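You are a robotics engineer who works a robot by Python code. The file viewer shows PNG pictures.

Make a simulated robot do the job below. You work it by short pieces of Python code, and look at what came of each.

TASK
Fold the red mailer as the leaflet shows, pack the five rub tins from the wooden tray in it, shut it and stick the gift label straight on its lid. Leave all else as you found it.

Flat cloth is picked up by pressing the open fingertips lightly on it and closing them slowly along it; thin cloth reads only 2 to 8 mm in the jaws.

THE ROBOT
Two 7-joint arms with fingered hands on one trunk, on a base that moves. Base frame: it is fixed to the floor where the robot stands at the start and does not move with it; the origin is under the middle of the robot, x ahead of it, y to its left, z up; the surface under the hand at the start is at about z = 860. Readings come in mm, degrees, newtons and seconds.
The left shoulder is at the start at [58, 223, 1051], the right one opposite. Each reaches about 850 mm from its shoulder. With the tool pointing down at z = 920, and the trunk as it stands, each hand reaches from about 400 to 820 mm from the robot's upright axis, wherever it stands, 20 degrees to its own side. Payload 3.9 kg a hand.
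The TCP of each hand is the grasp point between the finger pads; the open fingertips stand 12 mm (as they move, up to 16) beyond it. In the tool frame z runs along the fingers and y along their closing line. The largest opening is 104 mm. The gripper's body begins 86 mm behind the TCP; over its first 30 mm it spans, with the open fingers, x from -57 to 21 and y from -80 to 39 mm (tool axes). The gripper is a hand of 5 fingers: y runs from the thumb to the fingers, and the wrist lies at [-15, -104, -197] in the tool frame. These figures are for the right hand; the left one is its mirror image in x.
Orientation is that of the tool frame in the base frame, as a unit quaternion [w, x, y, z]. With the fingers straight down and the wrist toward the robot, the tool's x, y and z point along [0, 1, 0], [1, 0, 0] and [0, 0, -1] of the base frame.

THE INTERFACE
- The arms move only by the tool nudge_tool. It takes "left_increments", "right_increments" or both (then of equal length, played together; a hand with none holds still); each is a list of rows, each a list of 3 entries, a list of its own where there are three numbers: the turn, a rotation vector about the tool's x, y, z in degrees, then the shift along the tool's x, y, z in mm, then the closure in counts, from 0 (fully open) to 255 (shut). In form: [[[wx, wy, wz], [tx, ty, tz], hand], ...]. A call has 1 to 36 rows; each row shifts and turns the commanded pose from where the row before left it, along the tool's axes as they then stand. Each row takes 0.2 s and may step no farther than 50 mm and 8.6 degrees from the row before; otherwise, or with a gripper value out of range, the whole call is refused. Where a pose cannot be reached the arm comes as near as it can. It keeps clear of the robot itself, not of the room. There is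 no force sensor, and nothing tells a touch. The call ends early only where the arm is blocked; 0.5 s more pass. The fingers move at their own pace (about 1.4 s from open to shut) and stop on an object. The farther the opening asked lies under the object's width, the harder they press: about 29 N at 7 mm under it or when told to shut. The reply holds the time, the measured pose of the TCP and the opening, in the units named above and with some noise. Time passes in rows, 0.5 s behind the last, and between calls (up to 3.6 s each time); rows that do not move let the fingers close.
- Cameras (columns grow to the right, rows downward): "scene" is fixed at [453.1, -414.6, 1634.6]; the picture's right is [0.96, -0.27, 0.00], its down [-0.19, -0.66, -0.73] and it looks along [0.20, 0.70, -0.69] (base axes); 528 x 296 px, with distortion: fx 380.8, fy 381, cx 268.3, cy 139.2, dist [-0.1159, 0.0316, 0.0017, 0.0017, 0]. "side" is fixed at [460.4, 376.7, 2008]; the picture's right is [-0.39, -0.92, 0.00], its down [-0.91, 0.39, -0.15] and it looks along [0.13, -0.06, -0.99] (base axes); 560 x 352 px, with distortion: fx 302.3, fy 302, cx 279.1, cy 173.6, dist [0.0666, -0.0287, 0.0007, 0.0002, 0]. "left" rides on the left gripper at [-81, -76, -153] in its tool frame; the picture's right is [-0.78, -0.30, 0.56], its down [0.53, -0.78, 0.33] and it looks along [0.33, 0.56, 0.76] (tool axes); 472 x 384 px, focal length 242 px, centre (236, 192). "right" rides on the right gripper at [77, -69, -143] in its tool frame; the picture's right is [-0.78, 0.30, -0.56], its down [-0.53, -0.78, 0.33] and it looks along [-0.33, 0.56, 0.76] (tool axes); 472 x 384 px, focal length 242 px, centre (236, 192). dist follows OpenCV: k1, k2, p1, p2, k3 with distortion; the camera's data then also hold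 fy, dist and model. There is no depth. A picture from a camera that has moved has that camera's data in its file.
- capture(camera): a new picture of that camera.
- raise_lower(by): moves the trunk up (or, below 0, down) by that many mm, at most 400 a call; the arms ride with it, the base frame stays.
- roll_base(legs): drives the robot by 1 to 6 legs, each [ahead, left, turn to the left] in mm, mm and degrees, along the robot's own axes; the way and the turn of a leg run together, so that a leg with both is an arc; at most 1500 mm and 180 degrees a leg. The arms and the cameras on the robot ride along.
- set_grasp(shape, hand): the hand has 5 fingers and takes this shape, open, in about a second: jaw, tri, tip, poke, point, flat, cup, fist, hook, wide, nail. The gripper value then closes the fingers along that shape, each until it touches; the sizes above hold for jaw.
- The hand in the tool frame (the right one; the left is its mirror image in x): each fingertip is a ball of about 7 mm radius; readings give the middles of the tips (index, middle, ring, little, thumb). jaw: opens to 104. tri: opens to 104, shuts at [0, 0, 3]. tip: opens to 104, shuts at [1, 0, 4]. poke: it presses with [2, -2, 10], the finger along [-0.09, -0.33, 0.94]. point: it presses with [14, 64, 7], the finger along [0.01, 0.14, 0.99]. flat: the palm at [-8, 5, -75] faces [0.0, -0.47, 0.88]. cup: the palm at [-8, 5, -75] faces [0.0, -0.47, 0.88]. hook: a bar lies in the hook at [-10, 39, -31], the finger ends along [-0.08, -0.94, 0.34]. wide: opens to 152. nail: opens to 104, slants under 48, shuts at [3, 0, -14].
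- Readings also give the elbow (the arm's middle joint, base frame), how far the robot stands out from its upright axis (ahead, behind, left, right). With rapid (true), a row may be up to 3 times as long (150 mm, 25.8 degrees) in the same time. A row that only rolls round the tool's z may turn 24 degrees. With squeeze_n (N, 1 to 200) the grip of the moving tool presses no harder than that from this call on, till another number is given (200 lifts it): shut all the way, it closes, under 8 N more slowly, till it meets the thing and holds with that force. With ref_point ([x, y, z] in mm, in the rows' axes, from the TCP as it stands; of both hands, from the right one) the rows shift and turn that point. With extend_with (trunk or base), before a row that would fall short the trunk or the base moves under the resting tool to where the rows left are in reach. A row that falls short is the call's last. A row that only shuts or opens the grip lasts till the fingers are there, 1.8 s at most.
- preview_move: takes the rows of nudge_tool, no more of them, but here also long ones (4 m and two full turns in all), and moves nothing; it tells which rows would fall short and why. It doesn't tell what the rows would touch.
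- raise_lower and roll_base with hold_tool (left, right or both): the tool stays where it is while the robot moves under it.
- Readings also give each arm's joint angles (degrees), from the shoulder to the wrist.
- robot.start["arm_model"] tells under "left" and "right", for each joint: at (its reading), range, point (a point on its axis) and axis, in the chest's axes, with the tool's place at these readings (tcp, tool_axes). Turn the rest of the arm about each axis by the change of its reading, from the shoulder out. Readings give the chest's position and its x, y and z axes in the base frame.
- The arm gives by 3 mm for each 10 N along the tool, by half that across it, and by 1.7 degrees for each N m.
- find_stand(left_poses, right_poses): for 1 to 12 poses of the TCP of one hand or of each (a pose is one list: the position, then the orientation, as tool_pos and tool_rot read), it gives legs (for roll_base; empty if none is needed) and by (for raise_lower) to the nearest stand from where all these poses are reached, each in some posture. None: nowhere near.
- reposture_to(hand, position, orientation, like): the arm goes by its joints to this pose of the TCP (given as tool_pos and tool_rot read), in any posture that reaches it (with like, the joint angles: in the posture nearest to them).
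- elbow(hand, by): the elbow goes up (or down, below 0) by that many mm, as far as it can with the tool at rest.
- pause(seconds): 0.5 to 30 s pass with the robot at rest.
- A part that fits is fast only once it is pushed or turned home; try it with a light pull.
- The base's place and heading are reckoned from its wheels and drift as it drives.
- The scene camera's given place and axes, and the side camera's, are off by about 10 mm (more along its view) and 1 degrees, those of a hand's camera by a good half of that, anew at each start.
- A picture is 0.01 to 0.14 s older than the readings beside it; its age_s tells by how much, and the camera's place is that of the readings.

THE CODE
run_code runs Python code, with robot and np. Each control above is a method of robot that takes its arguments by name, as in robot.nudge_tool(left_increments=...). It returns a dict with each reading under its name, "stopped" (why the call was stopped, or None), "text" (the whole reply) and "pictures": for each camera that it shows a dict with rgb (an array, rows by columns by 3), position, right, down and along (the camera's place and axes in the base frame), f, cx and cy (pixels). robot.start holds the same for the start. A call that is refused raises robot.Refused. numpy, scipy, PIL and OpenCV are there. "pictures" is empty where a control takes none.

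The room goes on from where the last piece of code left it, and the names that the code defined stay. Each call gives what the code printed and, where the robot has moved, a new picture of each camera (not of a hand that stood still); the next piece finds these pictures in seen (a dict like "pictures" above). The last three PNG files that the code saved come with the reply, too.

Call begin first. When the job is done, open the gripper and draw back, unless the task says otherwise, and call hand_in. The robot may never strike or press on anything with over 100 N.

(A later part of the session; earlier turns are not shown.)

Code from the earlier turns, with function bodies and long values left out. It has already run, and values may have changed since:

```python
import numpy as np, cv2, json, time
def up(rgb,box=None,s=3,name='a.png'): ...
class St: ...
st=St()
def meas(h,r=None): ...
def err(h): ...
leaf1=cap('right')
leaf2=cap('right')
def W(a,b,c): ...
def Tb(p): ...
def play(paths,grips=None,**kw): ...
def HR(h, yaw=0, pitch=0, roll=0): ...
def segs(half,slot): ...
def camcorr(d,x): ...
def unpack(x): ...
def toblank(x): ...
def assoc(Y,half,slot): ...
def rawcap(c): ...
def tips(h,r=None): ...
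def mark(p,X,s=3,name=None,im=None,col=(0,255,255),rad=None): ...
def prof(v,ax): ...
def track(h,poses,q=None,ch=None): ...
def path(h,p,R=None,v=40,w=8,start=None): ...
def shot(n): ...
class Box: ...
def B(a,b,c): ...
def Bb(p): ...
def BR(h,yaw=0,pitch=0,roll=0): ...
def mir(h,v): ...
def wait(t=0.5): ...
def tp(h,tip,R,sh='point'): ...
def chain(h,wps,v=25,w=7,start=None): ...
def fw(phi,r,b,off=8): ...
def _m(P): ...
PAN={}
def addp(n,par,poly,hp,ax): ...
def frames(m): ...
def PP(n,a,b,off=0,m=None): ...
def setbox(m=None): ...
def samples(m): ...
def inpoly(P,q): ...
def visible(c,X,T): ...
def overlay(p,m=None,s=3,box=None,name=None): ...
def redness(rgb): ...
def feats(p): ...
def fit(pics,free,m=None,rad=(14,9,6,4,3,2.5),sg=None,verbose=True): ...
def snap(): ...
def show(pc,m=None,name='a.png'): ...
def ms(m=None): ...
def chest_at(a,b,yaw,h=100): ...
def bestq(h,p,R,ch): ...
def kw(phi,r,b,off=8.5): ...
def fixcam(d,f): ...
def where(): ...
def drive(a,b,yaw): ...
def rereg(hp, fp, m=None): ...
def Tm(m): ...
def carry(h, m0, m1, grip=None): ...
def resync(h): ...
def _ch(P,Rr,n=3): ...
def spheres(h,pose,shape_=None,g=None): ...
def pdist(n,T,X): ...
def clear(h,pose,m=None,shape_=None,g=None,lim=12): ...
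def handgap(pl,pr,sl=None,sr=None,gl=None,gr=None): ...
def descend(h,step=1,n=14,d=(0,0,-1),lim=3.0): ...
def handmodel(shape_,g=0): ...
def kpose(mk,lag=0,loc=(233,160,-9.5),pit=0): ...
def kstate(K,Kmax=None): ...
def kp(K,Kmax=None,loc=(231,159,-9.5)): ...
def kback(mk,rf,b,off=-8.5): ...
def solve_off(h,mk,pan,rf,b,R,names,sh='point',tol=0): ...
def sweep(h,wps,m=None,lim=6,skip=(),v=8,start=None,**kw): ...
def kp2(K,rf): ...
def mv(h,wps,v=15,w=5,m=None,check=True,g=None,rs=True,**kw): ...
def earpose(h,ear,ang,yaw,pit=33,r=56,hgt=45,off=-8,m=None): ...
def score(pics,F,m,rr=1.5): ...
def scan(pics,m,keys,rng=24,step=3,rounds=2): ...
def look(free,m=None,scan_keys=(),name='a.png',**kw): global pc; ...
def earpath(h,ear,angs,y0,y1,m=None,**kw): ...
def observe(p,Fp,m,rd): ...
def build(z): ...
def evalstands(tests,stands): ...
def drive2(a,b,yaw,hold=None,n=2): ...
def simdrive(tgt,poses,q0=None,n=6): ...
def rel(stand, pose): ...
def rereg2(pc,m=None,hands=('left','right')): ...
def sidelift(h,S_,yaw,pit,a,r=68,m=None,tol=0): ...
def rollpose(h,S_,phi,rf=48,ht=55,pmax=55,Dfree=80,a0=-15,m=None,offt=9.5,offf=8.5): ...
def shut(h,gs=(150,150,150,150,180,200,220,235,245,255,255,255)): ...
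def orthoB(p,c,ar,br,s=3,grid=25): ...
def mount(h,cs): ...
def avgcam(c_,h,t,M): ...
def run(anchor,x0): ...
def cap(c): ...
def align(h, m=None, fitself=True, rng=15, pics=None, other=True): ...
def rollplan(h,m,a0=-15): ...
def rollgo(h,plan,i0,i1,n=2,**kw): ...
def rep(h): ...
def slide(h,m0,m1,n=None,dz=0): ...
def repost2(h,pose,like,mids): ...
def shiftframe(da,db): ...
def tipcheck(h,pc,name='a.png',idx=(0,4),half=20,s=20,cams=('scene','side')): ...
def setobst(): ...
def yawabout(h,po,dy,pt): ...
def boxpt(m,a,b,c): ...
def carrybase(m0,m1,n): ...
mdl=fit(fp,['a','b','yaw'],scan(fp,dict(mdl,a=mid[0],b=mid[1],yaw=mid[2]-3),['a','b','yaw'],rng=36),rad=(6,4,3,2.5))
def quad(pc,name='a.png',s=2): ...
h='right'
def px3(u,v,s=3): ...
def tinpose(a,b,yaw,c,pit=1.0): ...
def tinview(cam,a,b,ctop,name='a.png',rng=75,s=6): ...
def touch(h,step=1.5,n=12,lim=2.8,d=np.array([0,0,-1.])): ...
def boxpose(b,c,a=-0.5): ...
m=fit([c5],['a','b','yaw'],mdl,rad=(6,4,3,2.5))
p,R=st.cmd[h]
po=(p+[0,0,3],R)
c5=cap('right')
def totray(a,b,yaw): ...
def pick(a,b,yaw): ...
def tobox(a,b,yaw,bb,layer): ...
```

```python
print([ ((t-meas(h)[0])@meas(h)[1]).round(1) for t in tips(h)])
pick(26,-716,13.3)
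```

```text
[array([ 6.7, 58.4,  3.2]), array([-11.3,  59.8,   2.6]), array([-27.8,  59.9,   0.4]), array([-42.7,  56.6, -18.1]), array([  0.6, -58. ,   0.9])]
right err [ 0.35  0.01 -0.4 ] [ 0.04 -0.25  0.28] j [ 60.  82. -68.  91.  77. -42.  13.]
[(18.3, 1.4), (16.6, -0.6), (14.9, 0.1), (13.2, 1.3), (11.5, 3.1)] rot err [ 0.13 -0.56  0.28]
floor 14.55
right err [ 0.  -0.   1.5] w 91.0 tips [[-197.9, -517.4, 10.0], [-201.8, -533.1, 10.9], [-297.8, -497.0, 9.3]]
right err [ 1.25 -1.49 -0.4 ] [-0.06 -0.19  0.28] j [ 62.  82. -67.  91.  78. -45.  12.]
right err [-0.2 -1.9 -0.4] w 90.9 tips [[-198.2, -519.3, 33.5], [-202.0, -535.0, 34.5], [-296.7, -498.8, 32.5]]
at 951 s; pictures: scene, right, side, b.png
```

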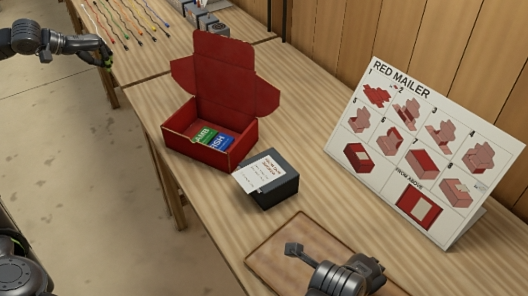

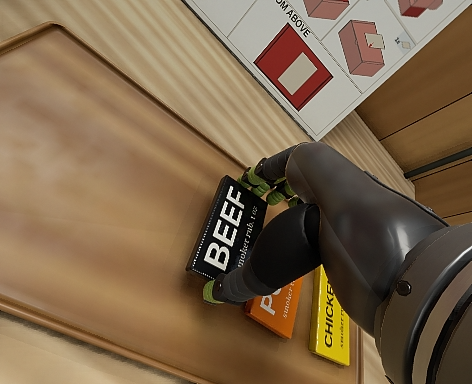

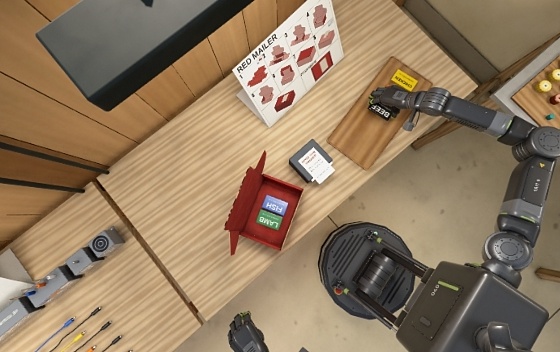

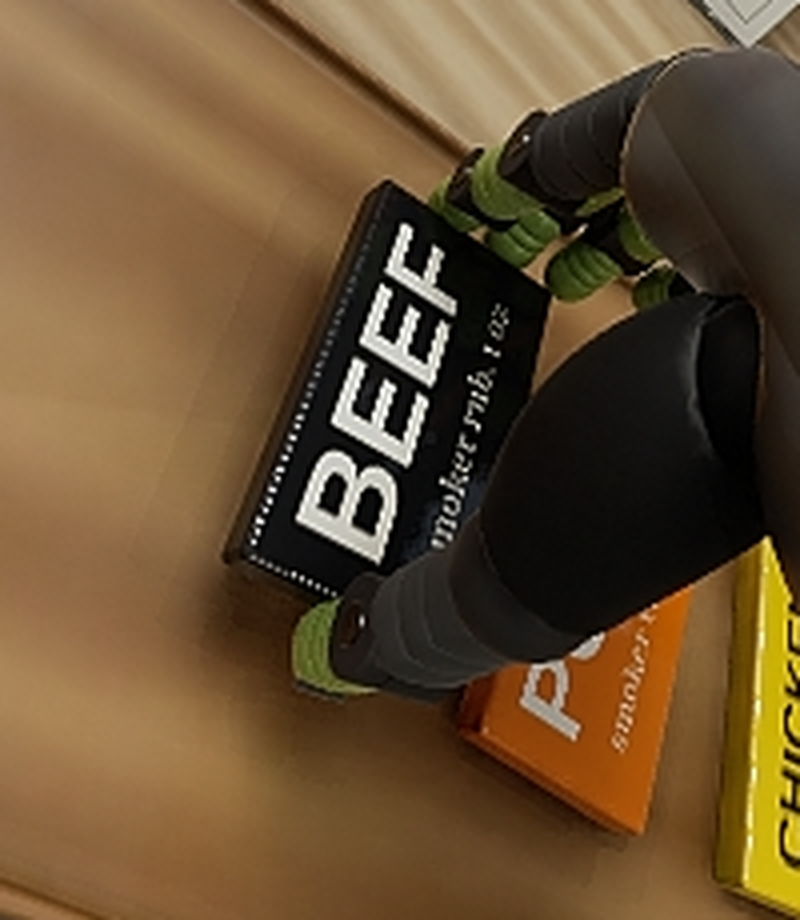

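```python
tobox(26,-716,13.3,30,1)
c4=totray(41,-796,7.5)
```

```text
right err [ 0.07 -0.29 -1.1 ] [-0.13 -0.29  0.28] j [ 83.   4. -74.  72.  46. -76.  51.]
fit {'a': 4.1, 'b': -143.5, 'yaw': 28.5} n [310] med 0.31
right err [ 1.55 -0.04 -1.9 ] [-0.13 -0.29 -0.01] j [ 76.   3. -78.  68.  41. -69.  53.]
[(28.8, 0.6), (27.1, 2.0)] rot err [ 0.    0.03 -0.  ]
right err [0.7 0.3 0.6] w 97.4 tips [[54.1, 38.4, 24.6], [56.3, 20.7, 24.3], [-55.5, 31.5, 23.6]]
right err [-0.15  1.66 -0.8 ] [0.04 0.14 0.15] j [ 83.   3. -74.  70.  46. -76.  51.]
right err [-0.52 -1.27 -1.1 ] [-0.15  0.05 -0.03] j [ 66.  83. -56.  80.  84. -60.   2.]
right err [-0.72  0.83 -0.7 ] [-0.15  0.05 -0.03] j [ 61.  83. -65.  79.  86. -45.   3.]
at 982 s; pictures: scene, right, side, c.png, b.png, a.png
```

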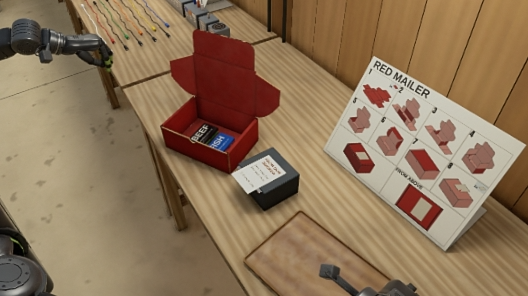

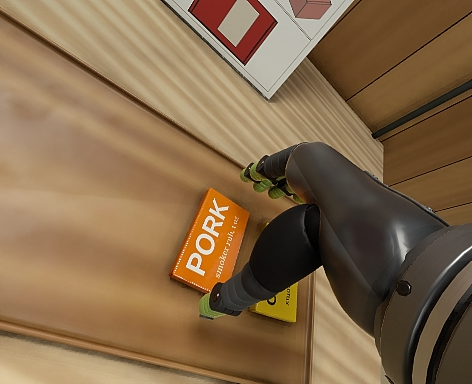

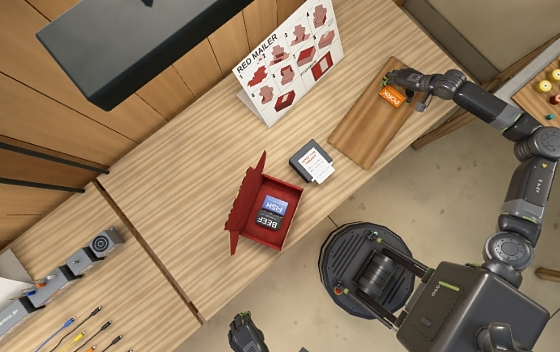

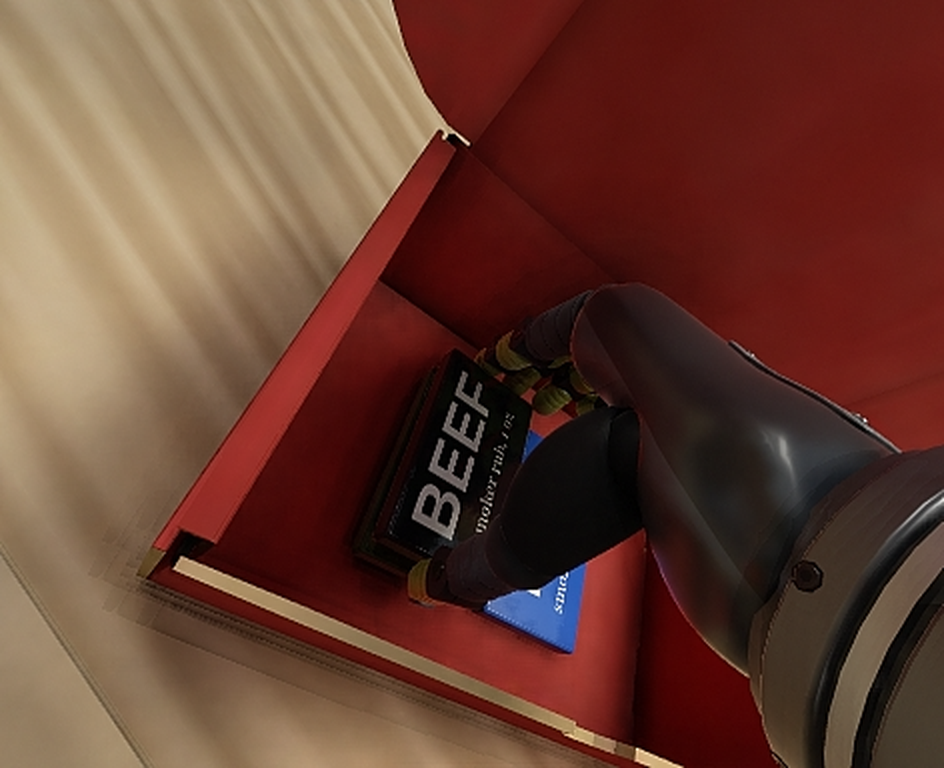

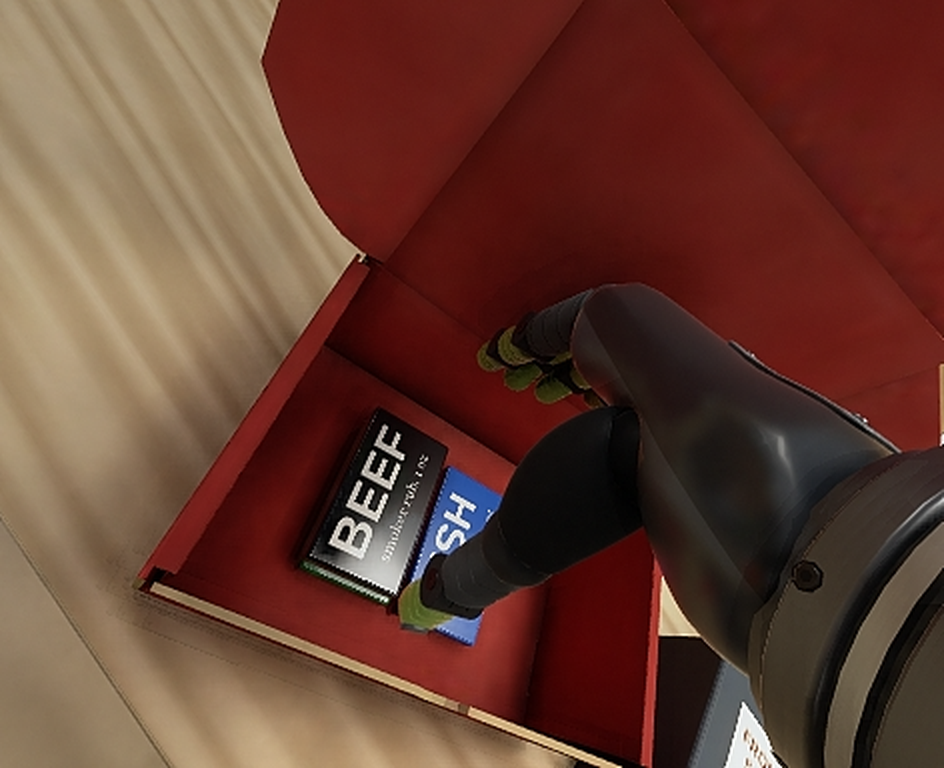

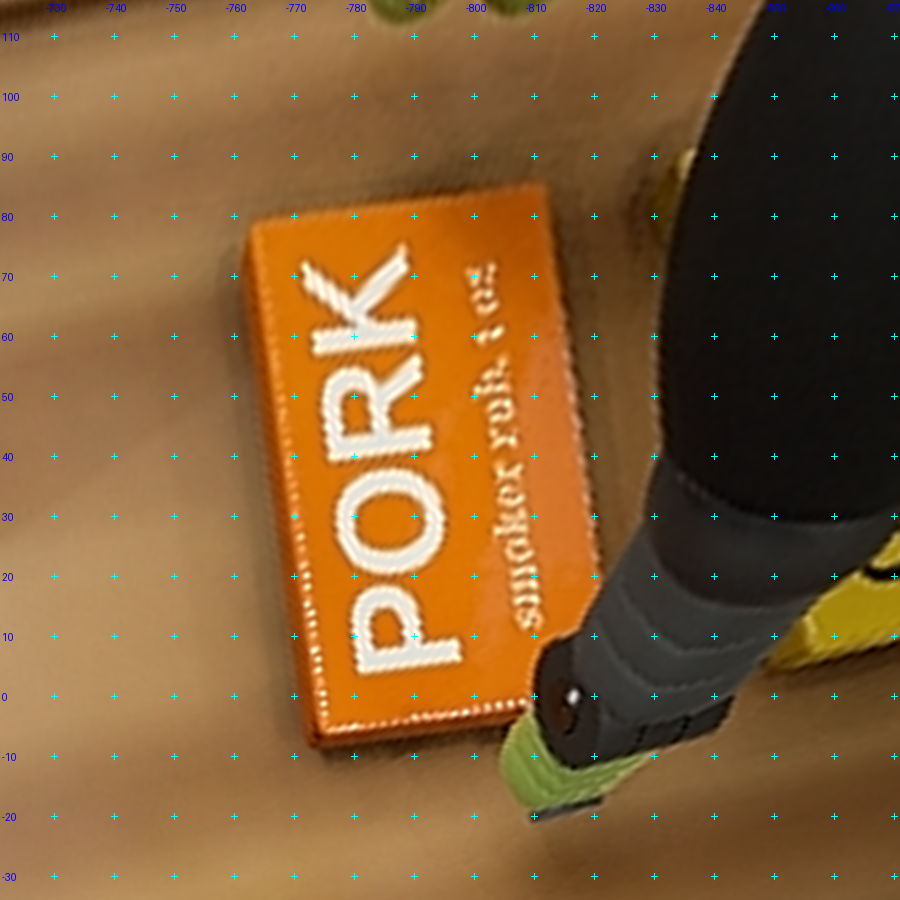

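```python
def touch(h,step=1.5,n=12,lim=2.8,d=np.array([0,0,-1.])):
    p,R=st.cmd[h]; log=[]
    for i in range(n):
        p=p+d*step; r=play({h:[(p,R)]}); e=np.dot(meas(h)[0]-p,-d)
        if e>lim-.8:
            es=[e]
            for k in range(2): r=play({h:[(p,R)]}); es.append(np.dot(meas(h)[0]-p,-d))
            e=np.mean(es)
        log.append((round(float(Tb(p)[2]),1),round(float(e),1)))
        if e>lim or r['stopped']: break
    print(log, 'rot err',err(h)[1]); return log
pick(39.7,-793.5,7.8)
```

```text
right err [-0.71  0.75  0.2 ] [-0.15  0.05  0.08] j [ 58.  82. -66.  79.  86. -41.   2.]
[(18.3, 2.2), (16.6, 0.4), (14.9, -0.5), (13.2, -0.1), (11.5, 1.8), (9.8, 4.0)] rot err [ 0.09 -0.64  0.02]
floor 13.55
right err [-0.4  0.6  1.4] w 94.9 tips [[-226.0, -600.1, 9.7], [-233.1, -614.1, 10.0], [-325.8, -568.9, 8.2]]
right err [-0.21  0.85  0.4 ] [-0.15  0.05  0.08] j [ 60.  83. -64.  79.  86. -44.   2.]
right err [0.5 0.7 0.4] w 95.6 tips [[-225.2, -600.1, 35.0], [-232.4, -614.1, 35.3], [-324.9, -568.6, 33.5]]
at 1000 s; pictures: scene, right, side, b.png
```

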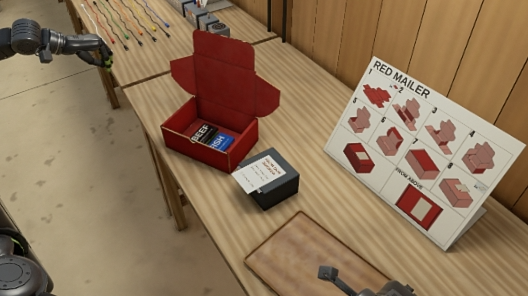

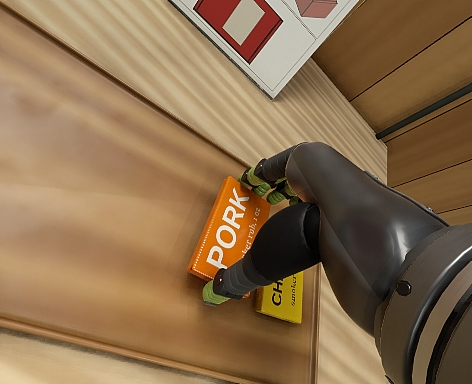

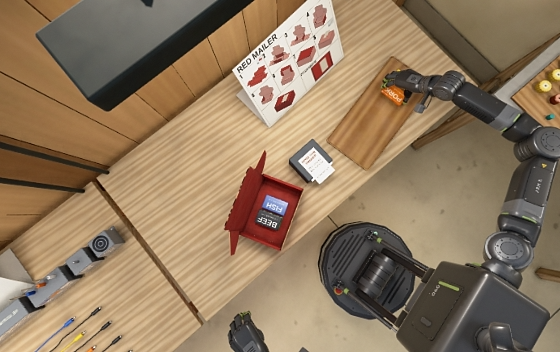

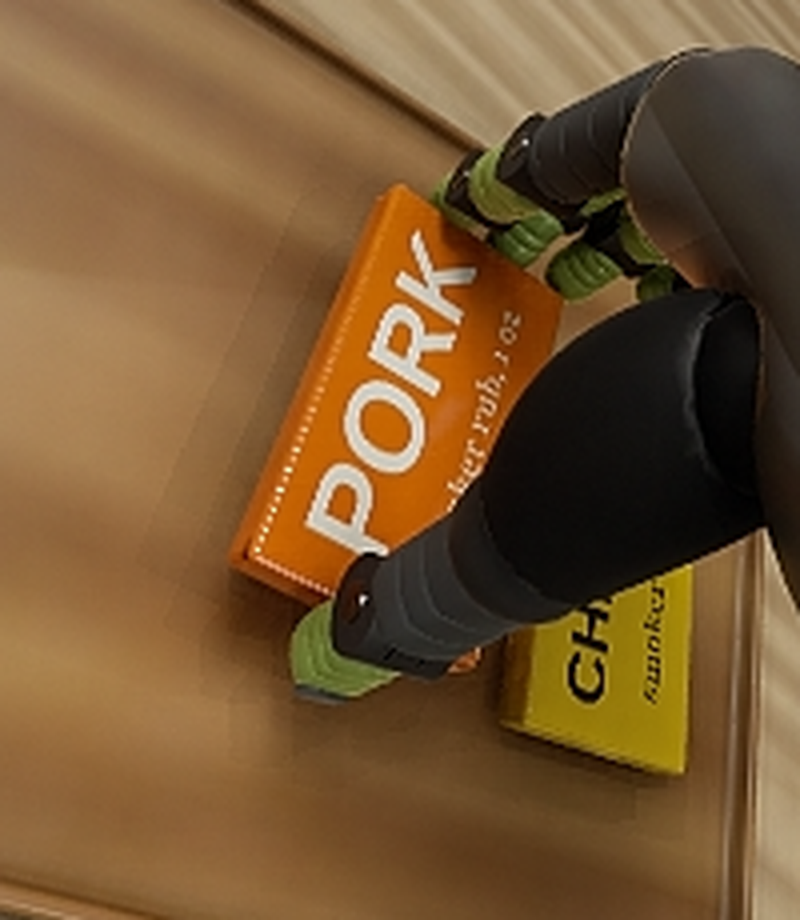

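```python
tobox(39.7,-793.5,7.8,-26,1)
c4=totray(57,-870,14)
```

```text
right err [-0.67 -0.78  0.4 ] [ 0.15  0.1  -0.11] j [ 82.  11. -73.  75.  48. -75.  47.]
fit {'a': 5.3, 'b': -145.2, 'yaw': 28.3} n [284] med 0.63
right err [ 0.33  0.51 -0.7 ] [0.05 0.14 0.02] j [ 75.  11. -76.  72.  43. -67.  49.]
[(28.8, -1.2), (27.1, -0.4), (25.4, 1.0), (23.7, 2.0)] rot err [ 0.28 -0.2   0.02]
right err [ 0.7 -1.   0. ] w 94.3 tips [[54.1, -18.4, 20.9], [54.4, -35.9, 20.2], [-52.1, -24.8, 18.6]]
right err [-0.17 -1.09  0.5 ] [0.   0.03 0.13] j [ 82.  11. -73.  74.  48. -74.  47.]
right err [-0.35 -1.06  0.3 ] [ 0.15 -0.05 -0.01] j [ 68.  77. -51.  56.  93. -65. -26.]
right err [-0.95 -1.46 -0.4 ] [ 0.15 -0.05 -0.01] j [ 57.  76. -54.  55. 102. -52. -31.]
at 1035 s; pictures: scene, right, side, c.png, b.png, a.png
```

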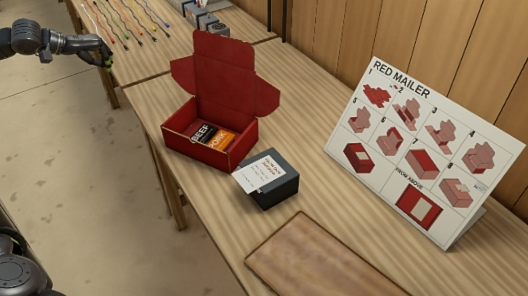

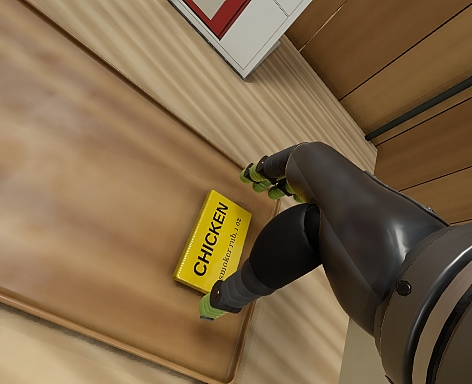

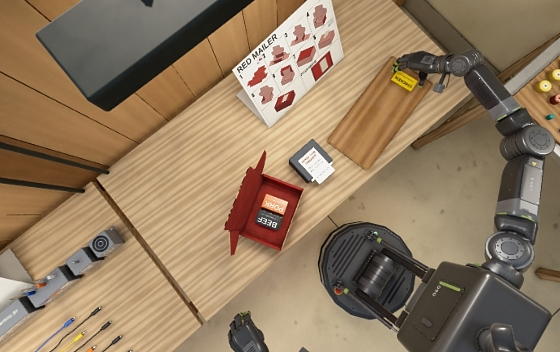

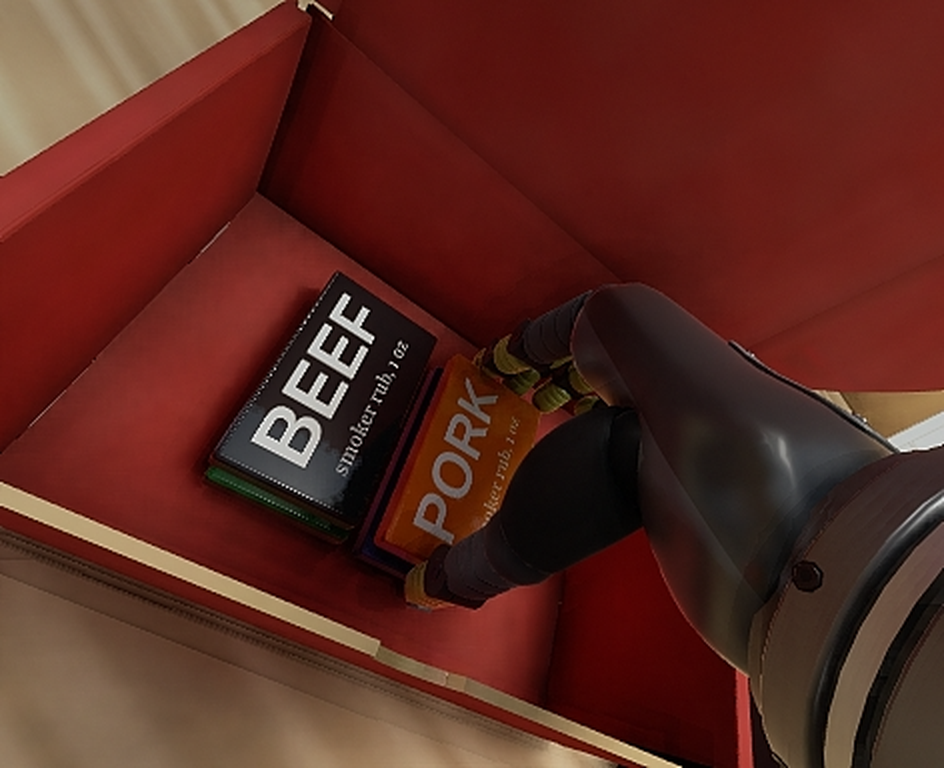

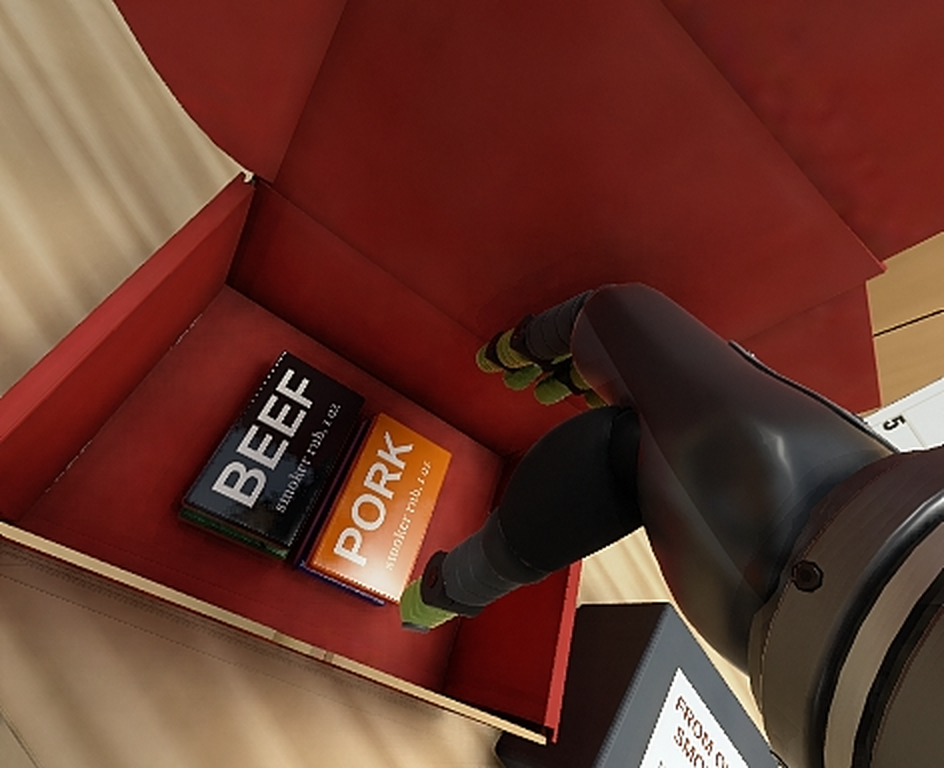

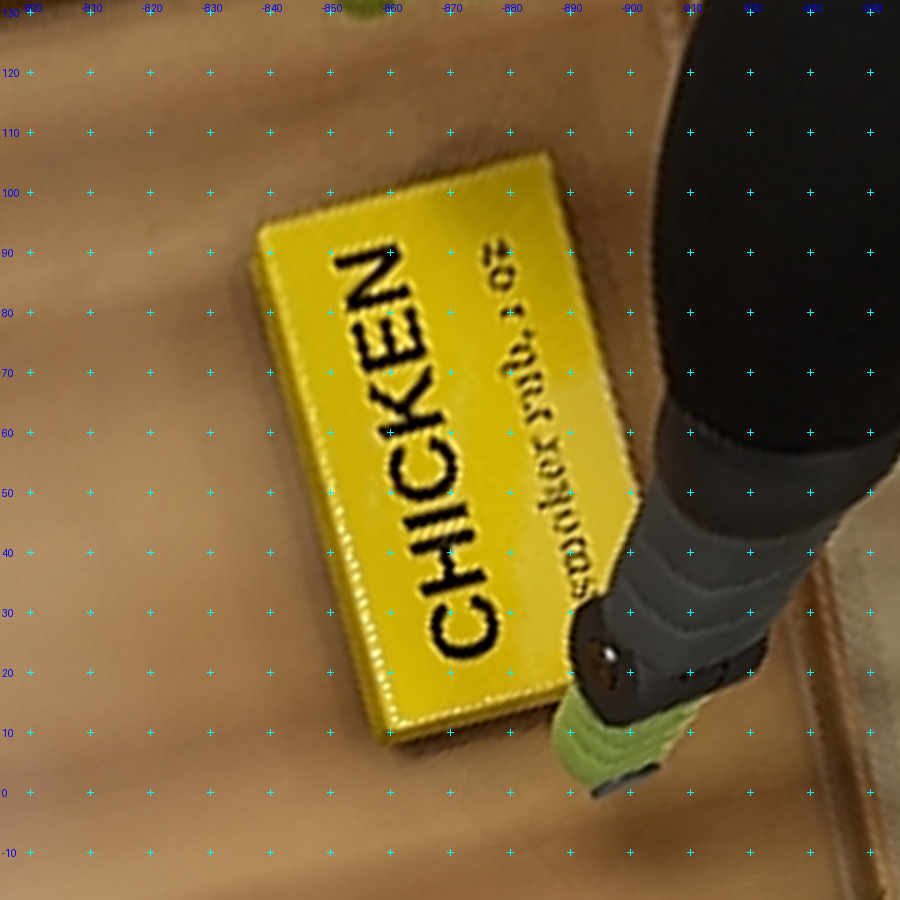

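```python
pick(58.5,-873,14.6)
```

```text
right err [-0.96 -0.45  0.5 ] [ 0.31 -0.01 -0.2 ] j [ 55.  75. -53.  52. 103. -51. -34.]
[(18.3, -0.9), (16.6, -0.1), (14.9, 0.9), (13.2, 0.9), (11.5, 2.2), (9.8, 4.0)] rot err [ 0.14 -0.31 -0.45]
floor 13.75
right err [-2.5  0.5  0.2] w 91.1 tips [[-248.8, -669.6, 8.4], [-252.0, -687.0, 9.0], [-348.0, -651.7, 7.4]]
right err [-0.86 -0.75 -0.1 ] [ 0.15 -0.05 -0.35] j [ 57.  76. -52.  54. 101. -54. -32.]
right err [-1.1  0.1 -0.1] w 89.5 tips [[-246.9, -670.3, 34.9], [-251.8, -687.5, 34.7], [-346.6, -652.1, 32.9]]
at 1053 s; pictures: scene, right, side, b.png
```

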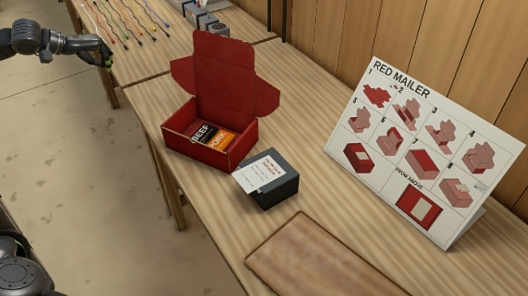

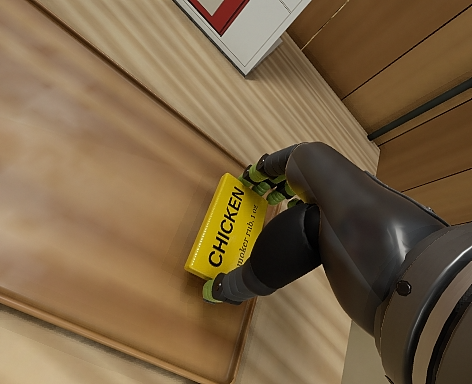

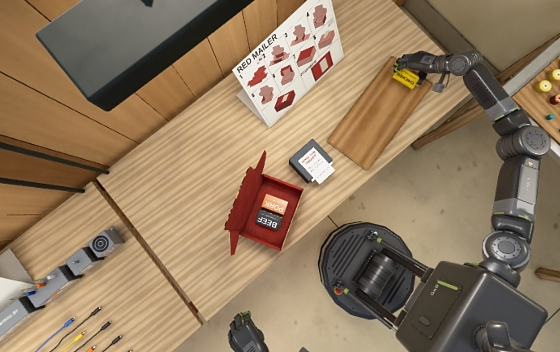

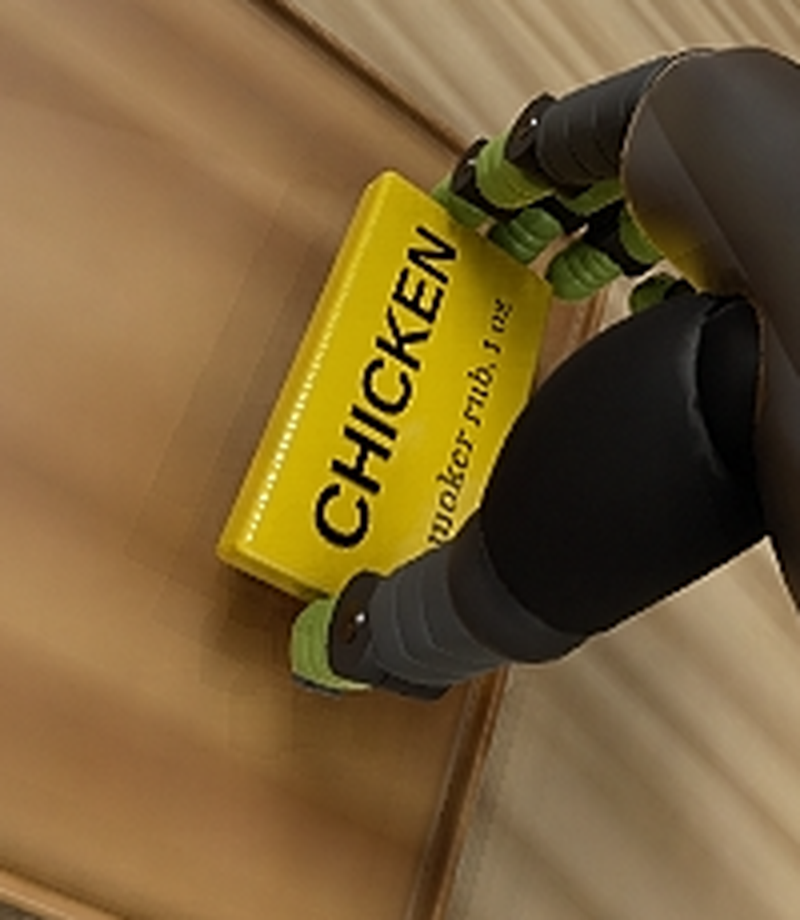

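```python
tobox(58.5,-873,14.6,2,2.2)
mv(h,[(B(-30,0,135),BR(h,0,1)),(B(-80,-70,160),BR(h,0,1))],v=25)
pc=snap(); m=fit([pc['right']],['a','b','yaw','K','L','Wl','Wr'],mdl,rad=(6,4,3,2.5)); show(pc,m)
```

```text
right err [-0.45  2.23  0.7 ] [-0.21  0.12  0.13] j [ 82.   6. -71.  72.  46. -77.  48.]
fit {'a': 4.7, 'b': -146.4, 'yaw': 28.0} n [316] med 0.78
right err [-0.25 -0.03  0.6 ] [-0.19 -0.13 -0.03] j [ 75.   7. -74.  72.  40. -72.  50.]
[(39.0, 1.0), (37.3, 0.0), (35.6, 0.6), (33.9, 1.7), (32.2, 1.5), (30.5, 2.9)] rot err [-0.08 -0.18 -0.18]
right err [-1.3  0.6  0.1] w 96.7 tips [[53.7, 10.5, 27.9], [55.7, -7.1, 28.8], [-58.8, 4.7, 28.0]]
right err [-0.15  0.77 -1.3 ] [-0.23 -0.24 -0.18] j [ 81.   6. -71.  73.  45. -78.  48.]
right err [-0.62  0.74 -0.2 ] [-0.08 -0.18 -0.18] j [ 82.  24. -65.  98.  52. -88.  51.]
fit {'a': 3.5, 'b': -148.2, 'yaw': 28.3, 'K': 86.1, 'L': 1.1, 'Wl': 20.8, 'Wr': -2.0} n [423] med 0.33
at 1087 s; pictures: scene, right, side, c.png, b.png, a.png
```

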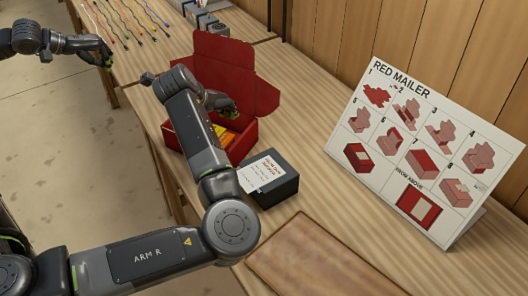

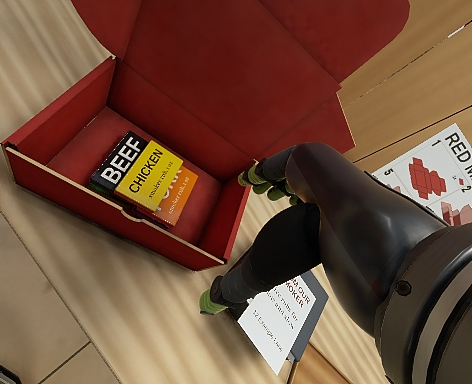

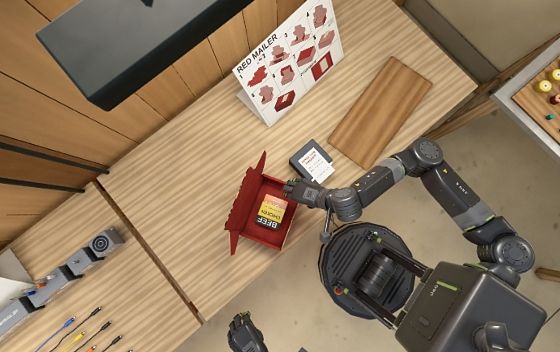

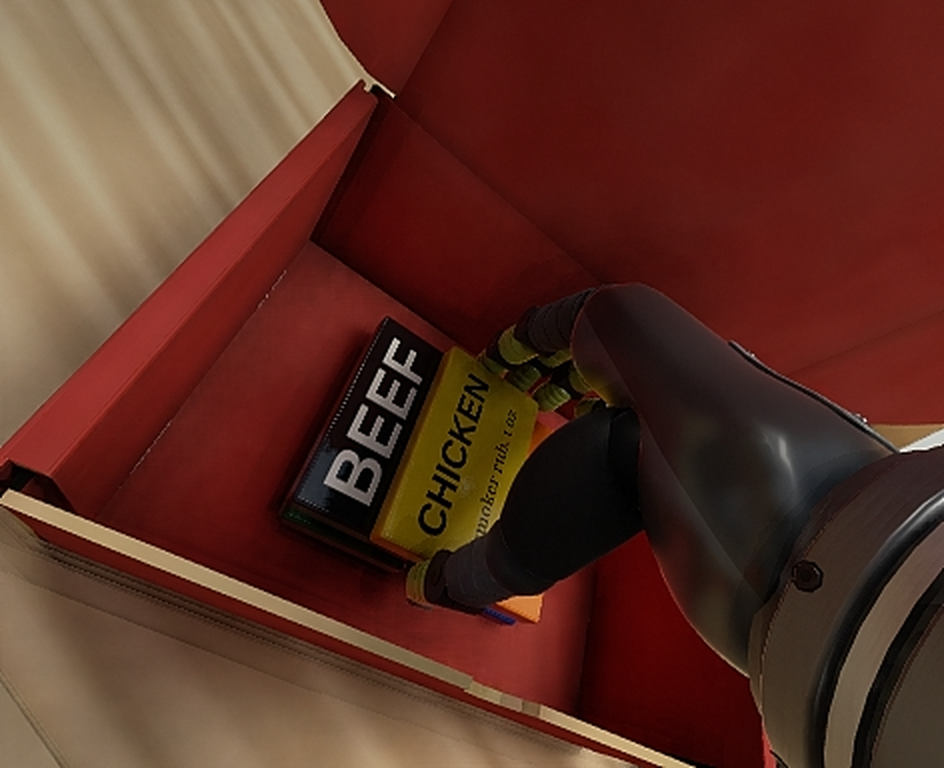

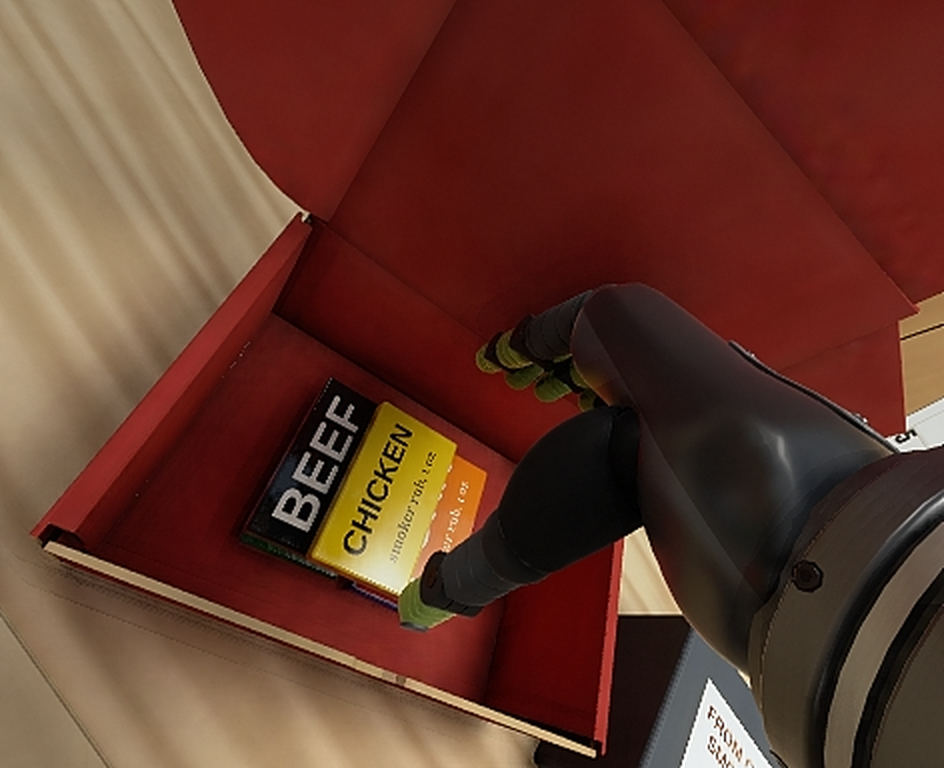

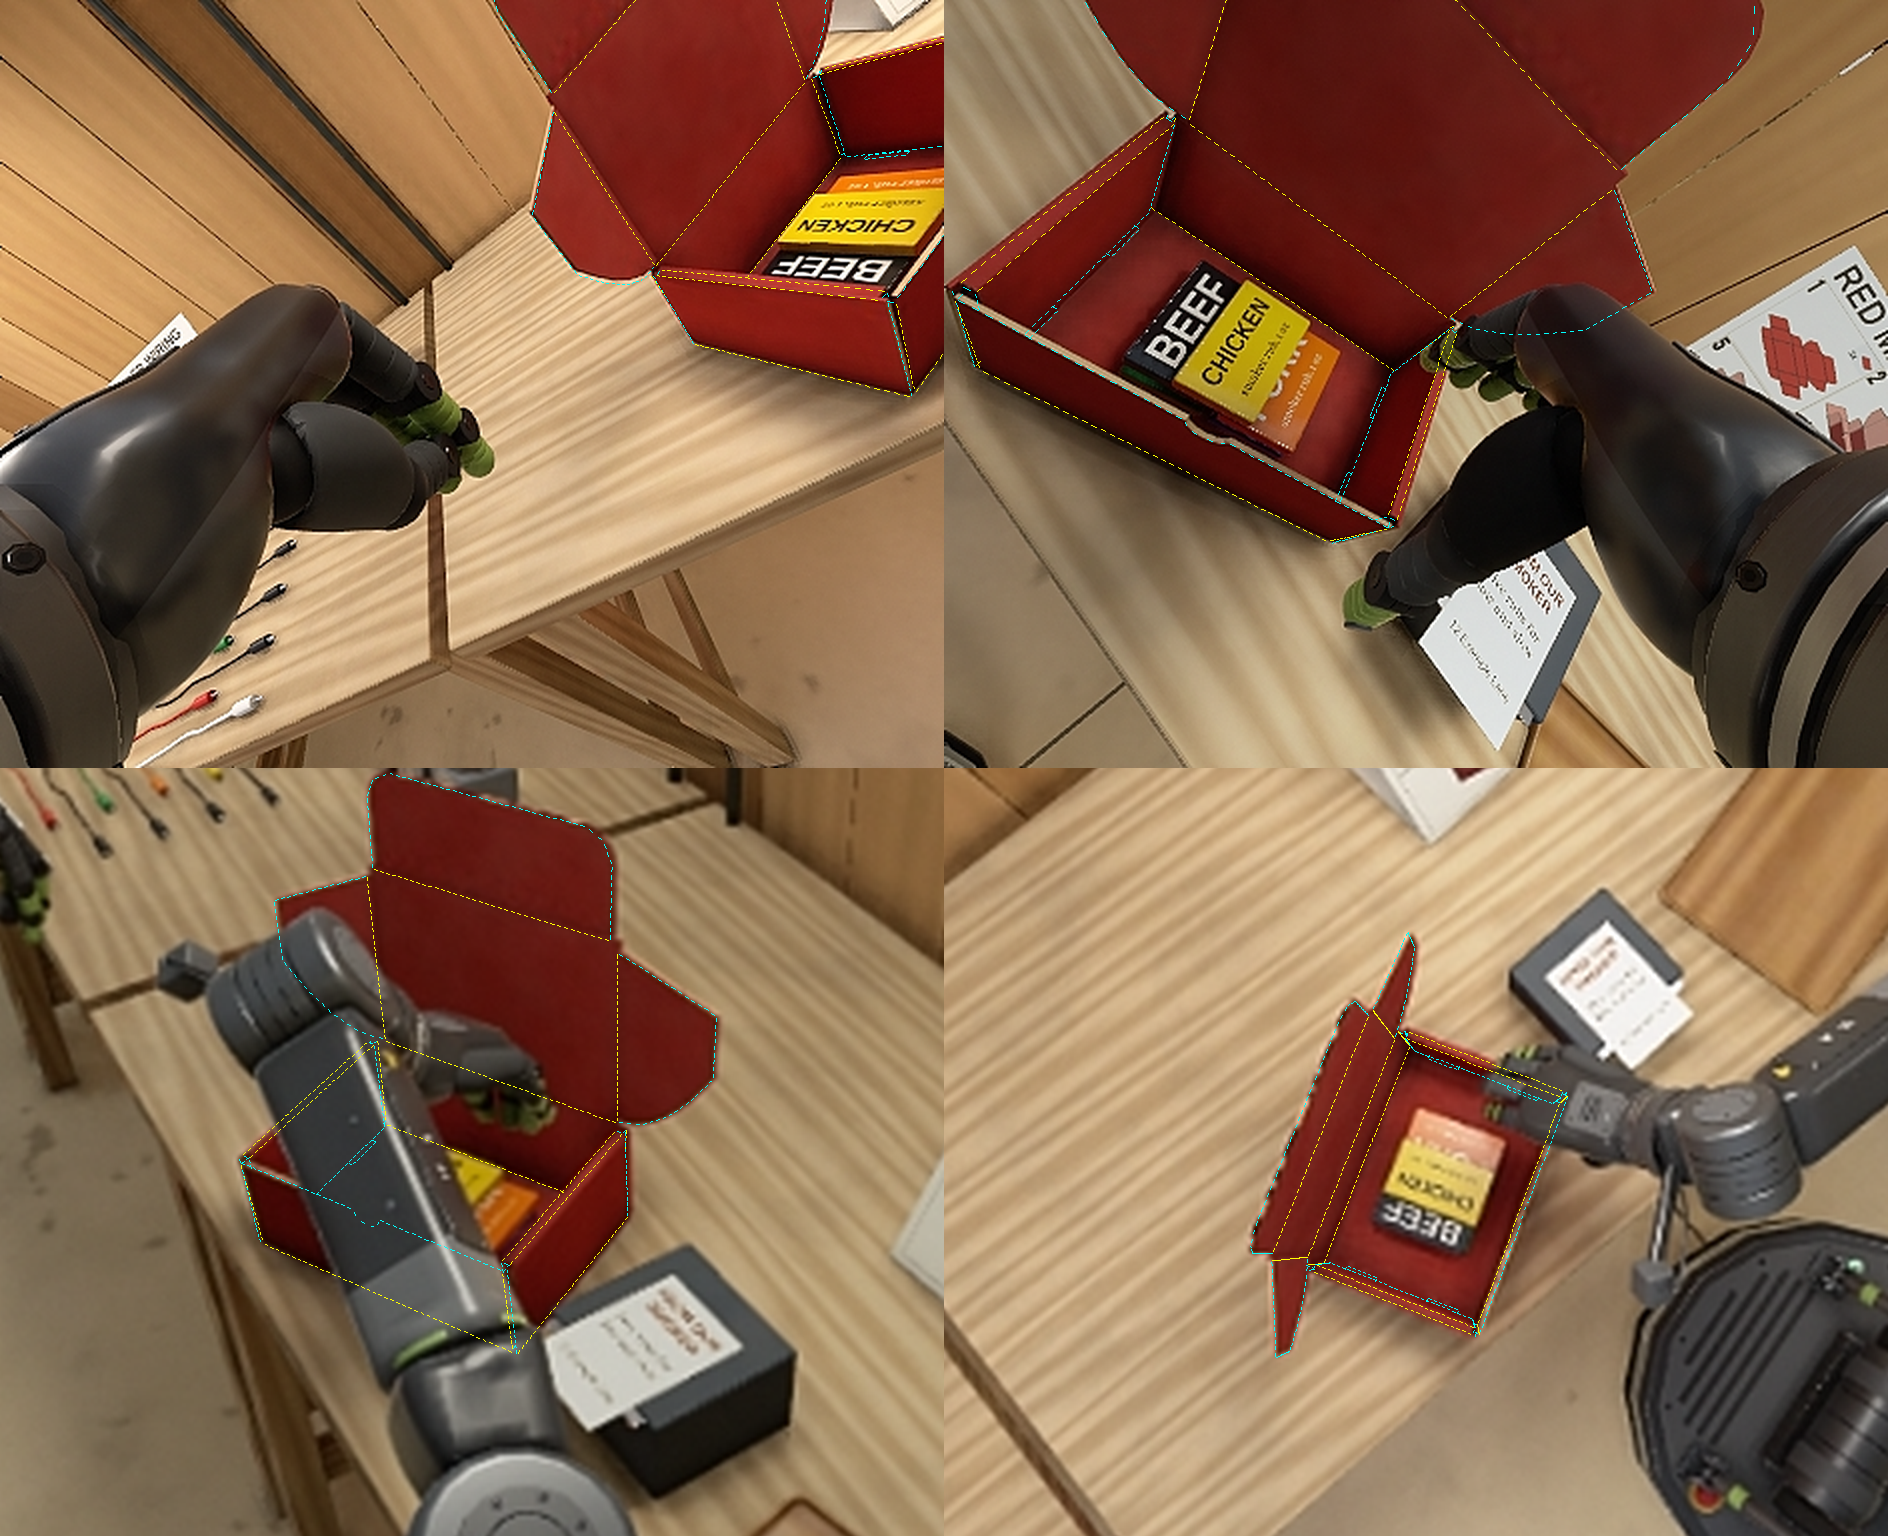

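```python
mdl.update(m); setbox()
np.set_printoptions(precision=1,suppress=True,linewidth=200)
for k in ('K','L','T','Wl','F','Il'): print(k,PAN[k])
print(type(leaf1), leaf1.keys() if hasattr(leaf1,'keys') else '')
for k,(a,b) in {'L':(156,0),'T':(301,0),'Wl':(200,100)}.items(): print(k,Bb(PP(k,a,b)),Bb(PP(k,a,b,3)))
up(leaf1['rgb'],s=3,name='a.png'); up(leaf2['rgb'],s=3,name='b.png')
```

```text
K {'par': 'base', 'poly': array([[  75., -107.,    0.],
       [ 156., -107.,    0.],
       [ 156.,  107.,    0.],
       [  75.,  107.,    0.]]), 'hp': array([75.,  0.,  0.]), 'ax': array([ 0., -1.,  0.])}
L {'par': 'K', 'poly': array([[156. , -99.7,   0. ],
       [301. , -99.7,   0. ],
       [301. ,  99.7,   0. ],
       [156. ,  99.7,   0. ]]), 'hp': array([156.,   0.,   0.]), 'ax': array([ 0., -1.,  0.])}
T {'par': 'L', 'poly': array([[301., -94.,   0.],
       [354., -94.,   0.],
       [368., -88.,   0.],
       [375., -75.,   0.],
       [375.,  75.,   0.],
       [368.,  88.,   0.],
       [354.,  94.,   0.],
       [301.,  94.,   0.]]), 'hp': array([301.,   0.,   0.]), 'ax': array([ 0., -1.,  0.])}
Wl {'par': 'L', 'poly': array([[157. ,  99.7,   0. ],
       [294. ,  99.7,   0. ],
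       [268.5, 170.5,   0. ],
       [218.6, 170.5,   0. ],
       [195. , 154.7,   0. ],
       [176. , 138.5,   0. ],
       [162. , 119. ,   0. ]]), 'hp': array([ 0. , 99.7,  0. ]), 'ax': array([1., 0., 0.])}
F {'par': 'base', 'poly': array([[ -75. , -107. ,    0. ],
       [ -75. ,  107. ,    0. ],
       [-155.8,  107. ,    0. ],
       [-155.8,   11. ,    0. ],
       [-148. ,    8. ,    0. ],
       [-145. ,    0. ,    0. ],
       [-148. ,   -8. ,    0. ],
       [-155.8,  -11. ,    0. ],
       [-155.8, -107. ,    0. ]]), 'hp': array([-75.,   0.,   0.]), 'ax': array([0., 1., 0.])}
Il {'par': 'Rl', 'poly': array([[-72. , 198. ,   0. ],
       [ 72. , 198. ,   0. ],
       [ 69. , 277.5,   0. ],
       [-69. , 277.5,   0. ]]), 'hp': array([  0., 198.,   0.]), 'ax': array([1., 0., 0.])}
<class 'dict'> dict_keys(['position', 'right', 'down', 'along', 'f', 'cx', 'cy', 'age_s', 'rgb'])
L [80.6 -0.  80.3] [77.6 -0.  80.4]
T [ 87.9  -0.  225.1] [ 84.9   0.  225.4]
Wl [ 82.7 100.  124.2] [ 79.9  98.9 124.4]
at 1087 s; pictures: a.png, b.png
```

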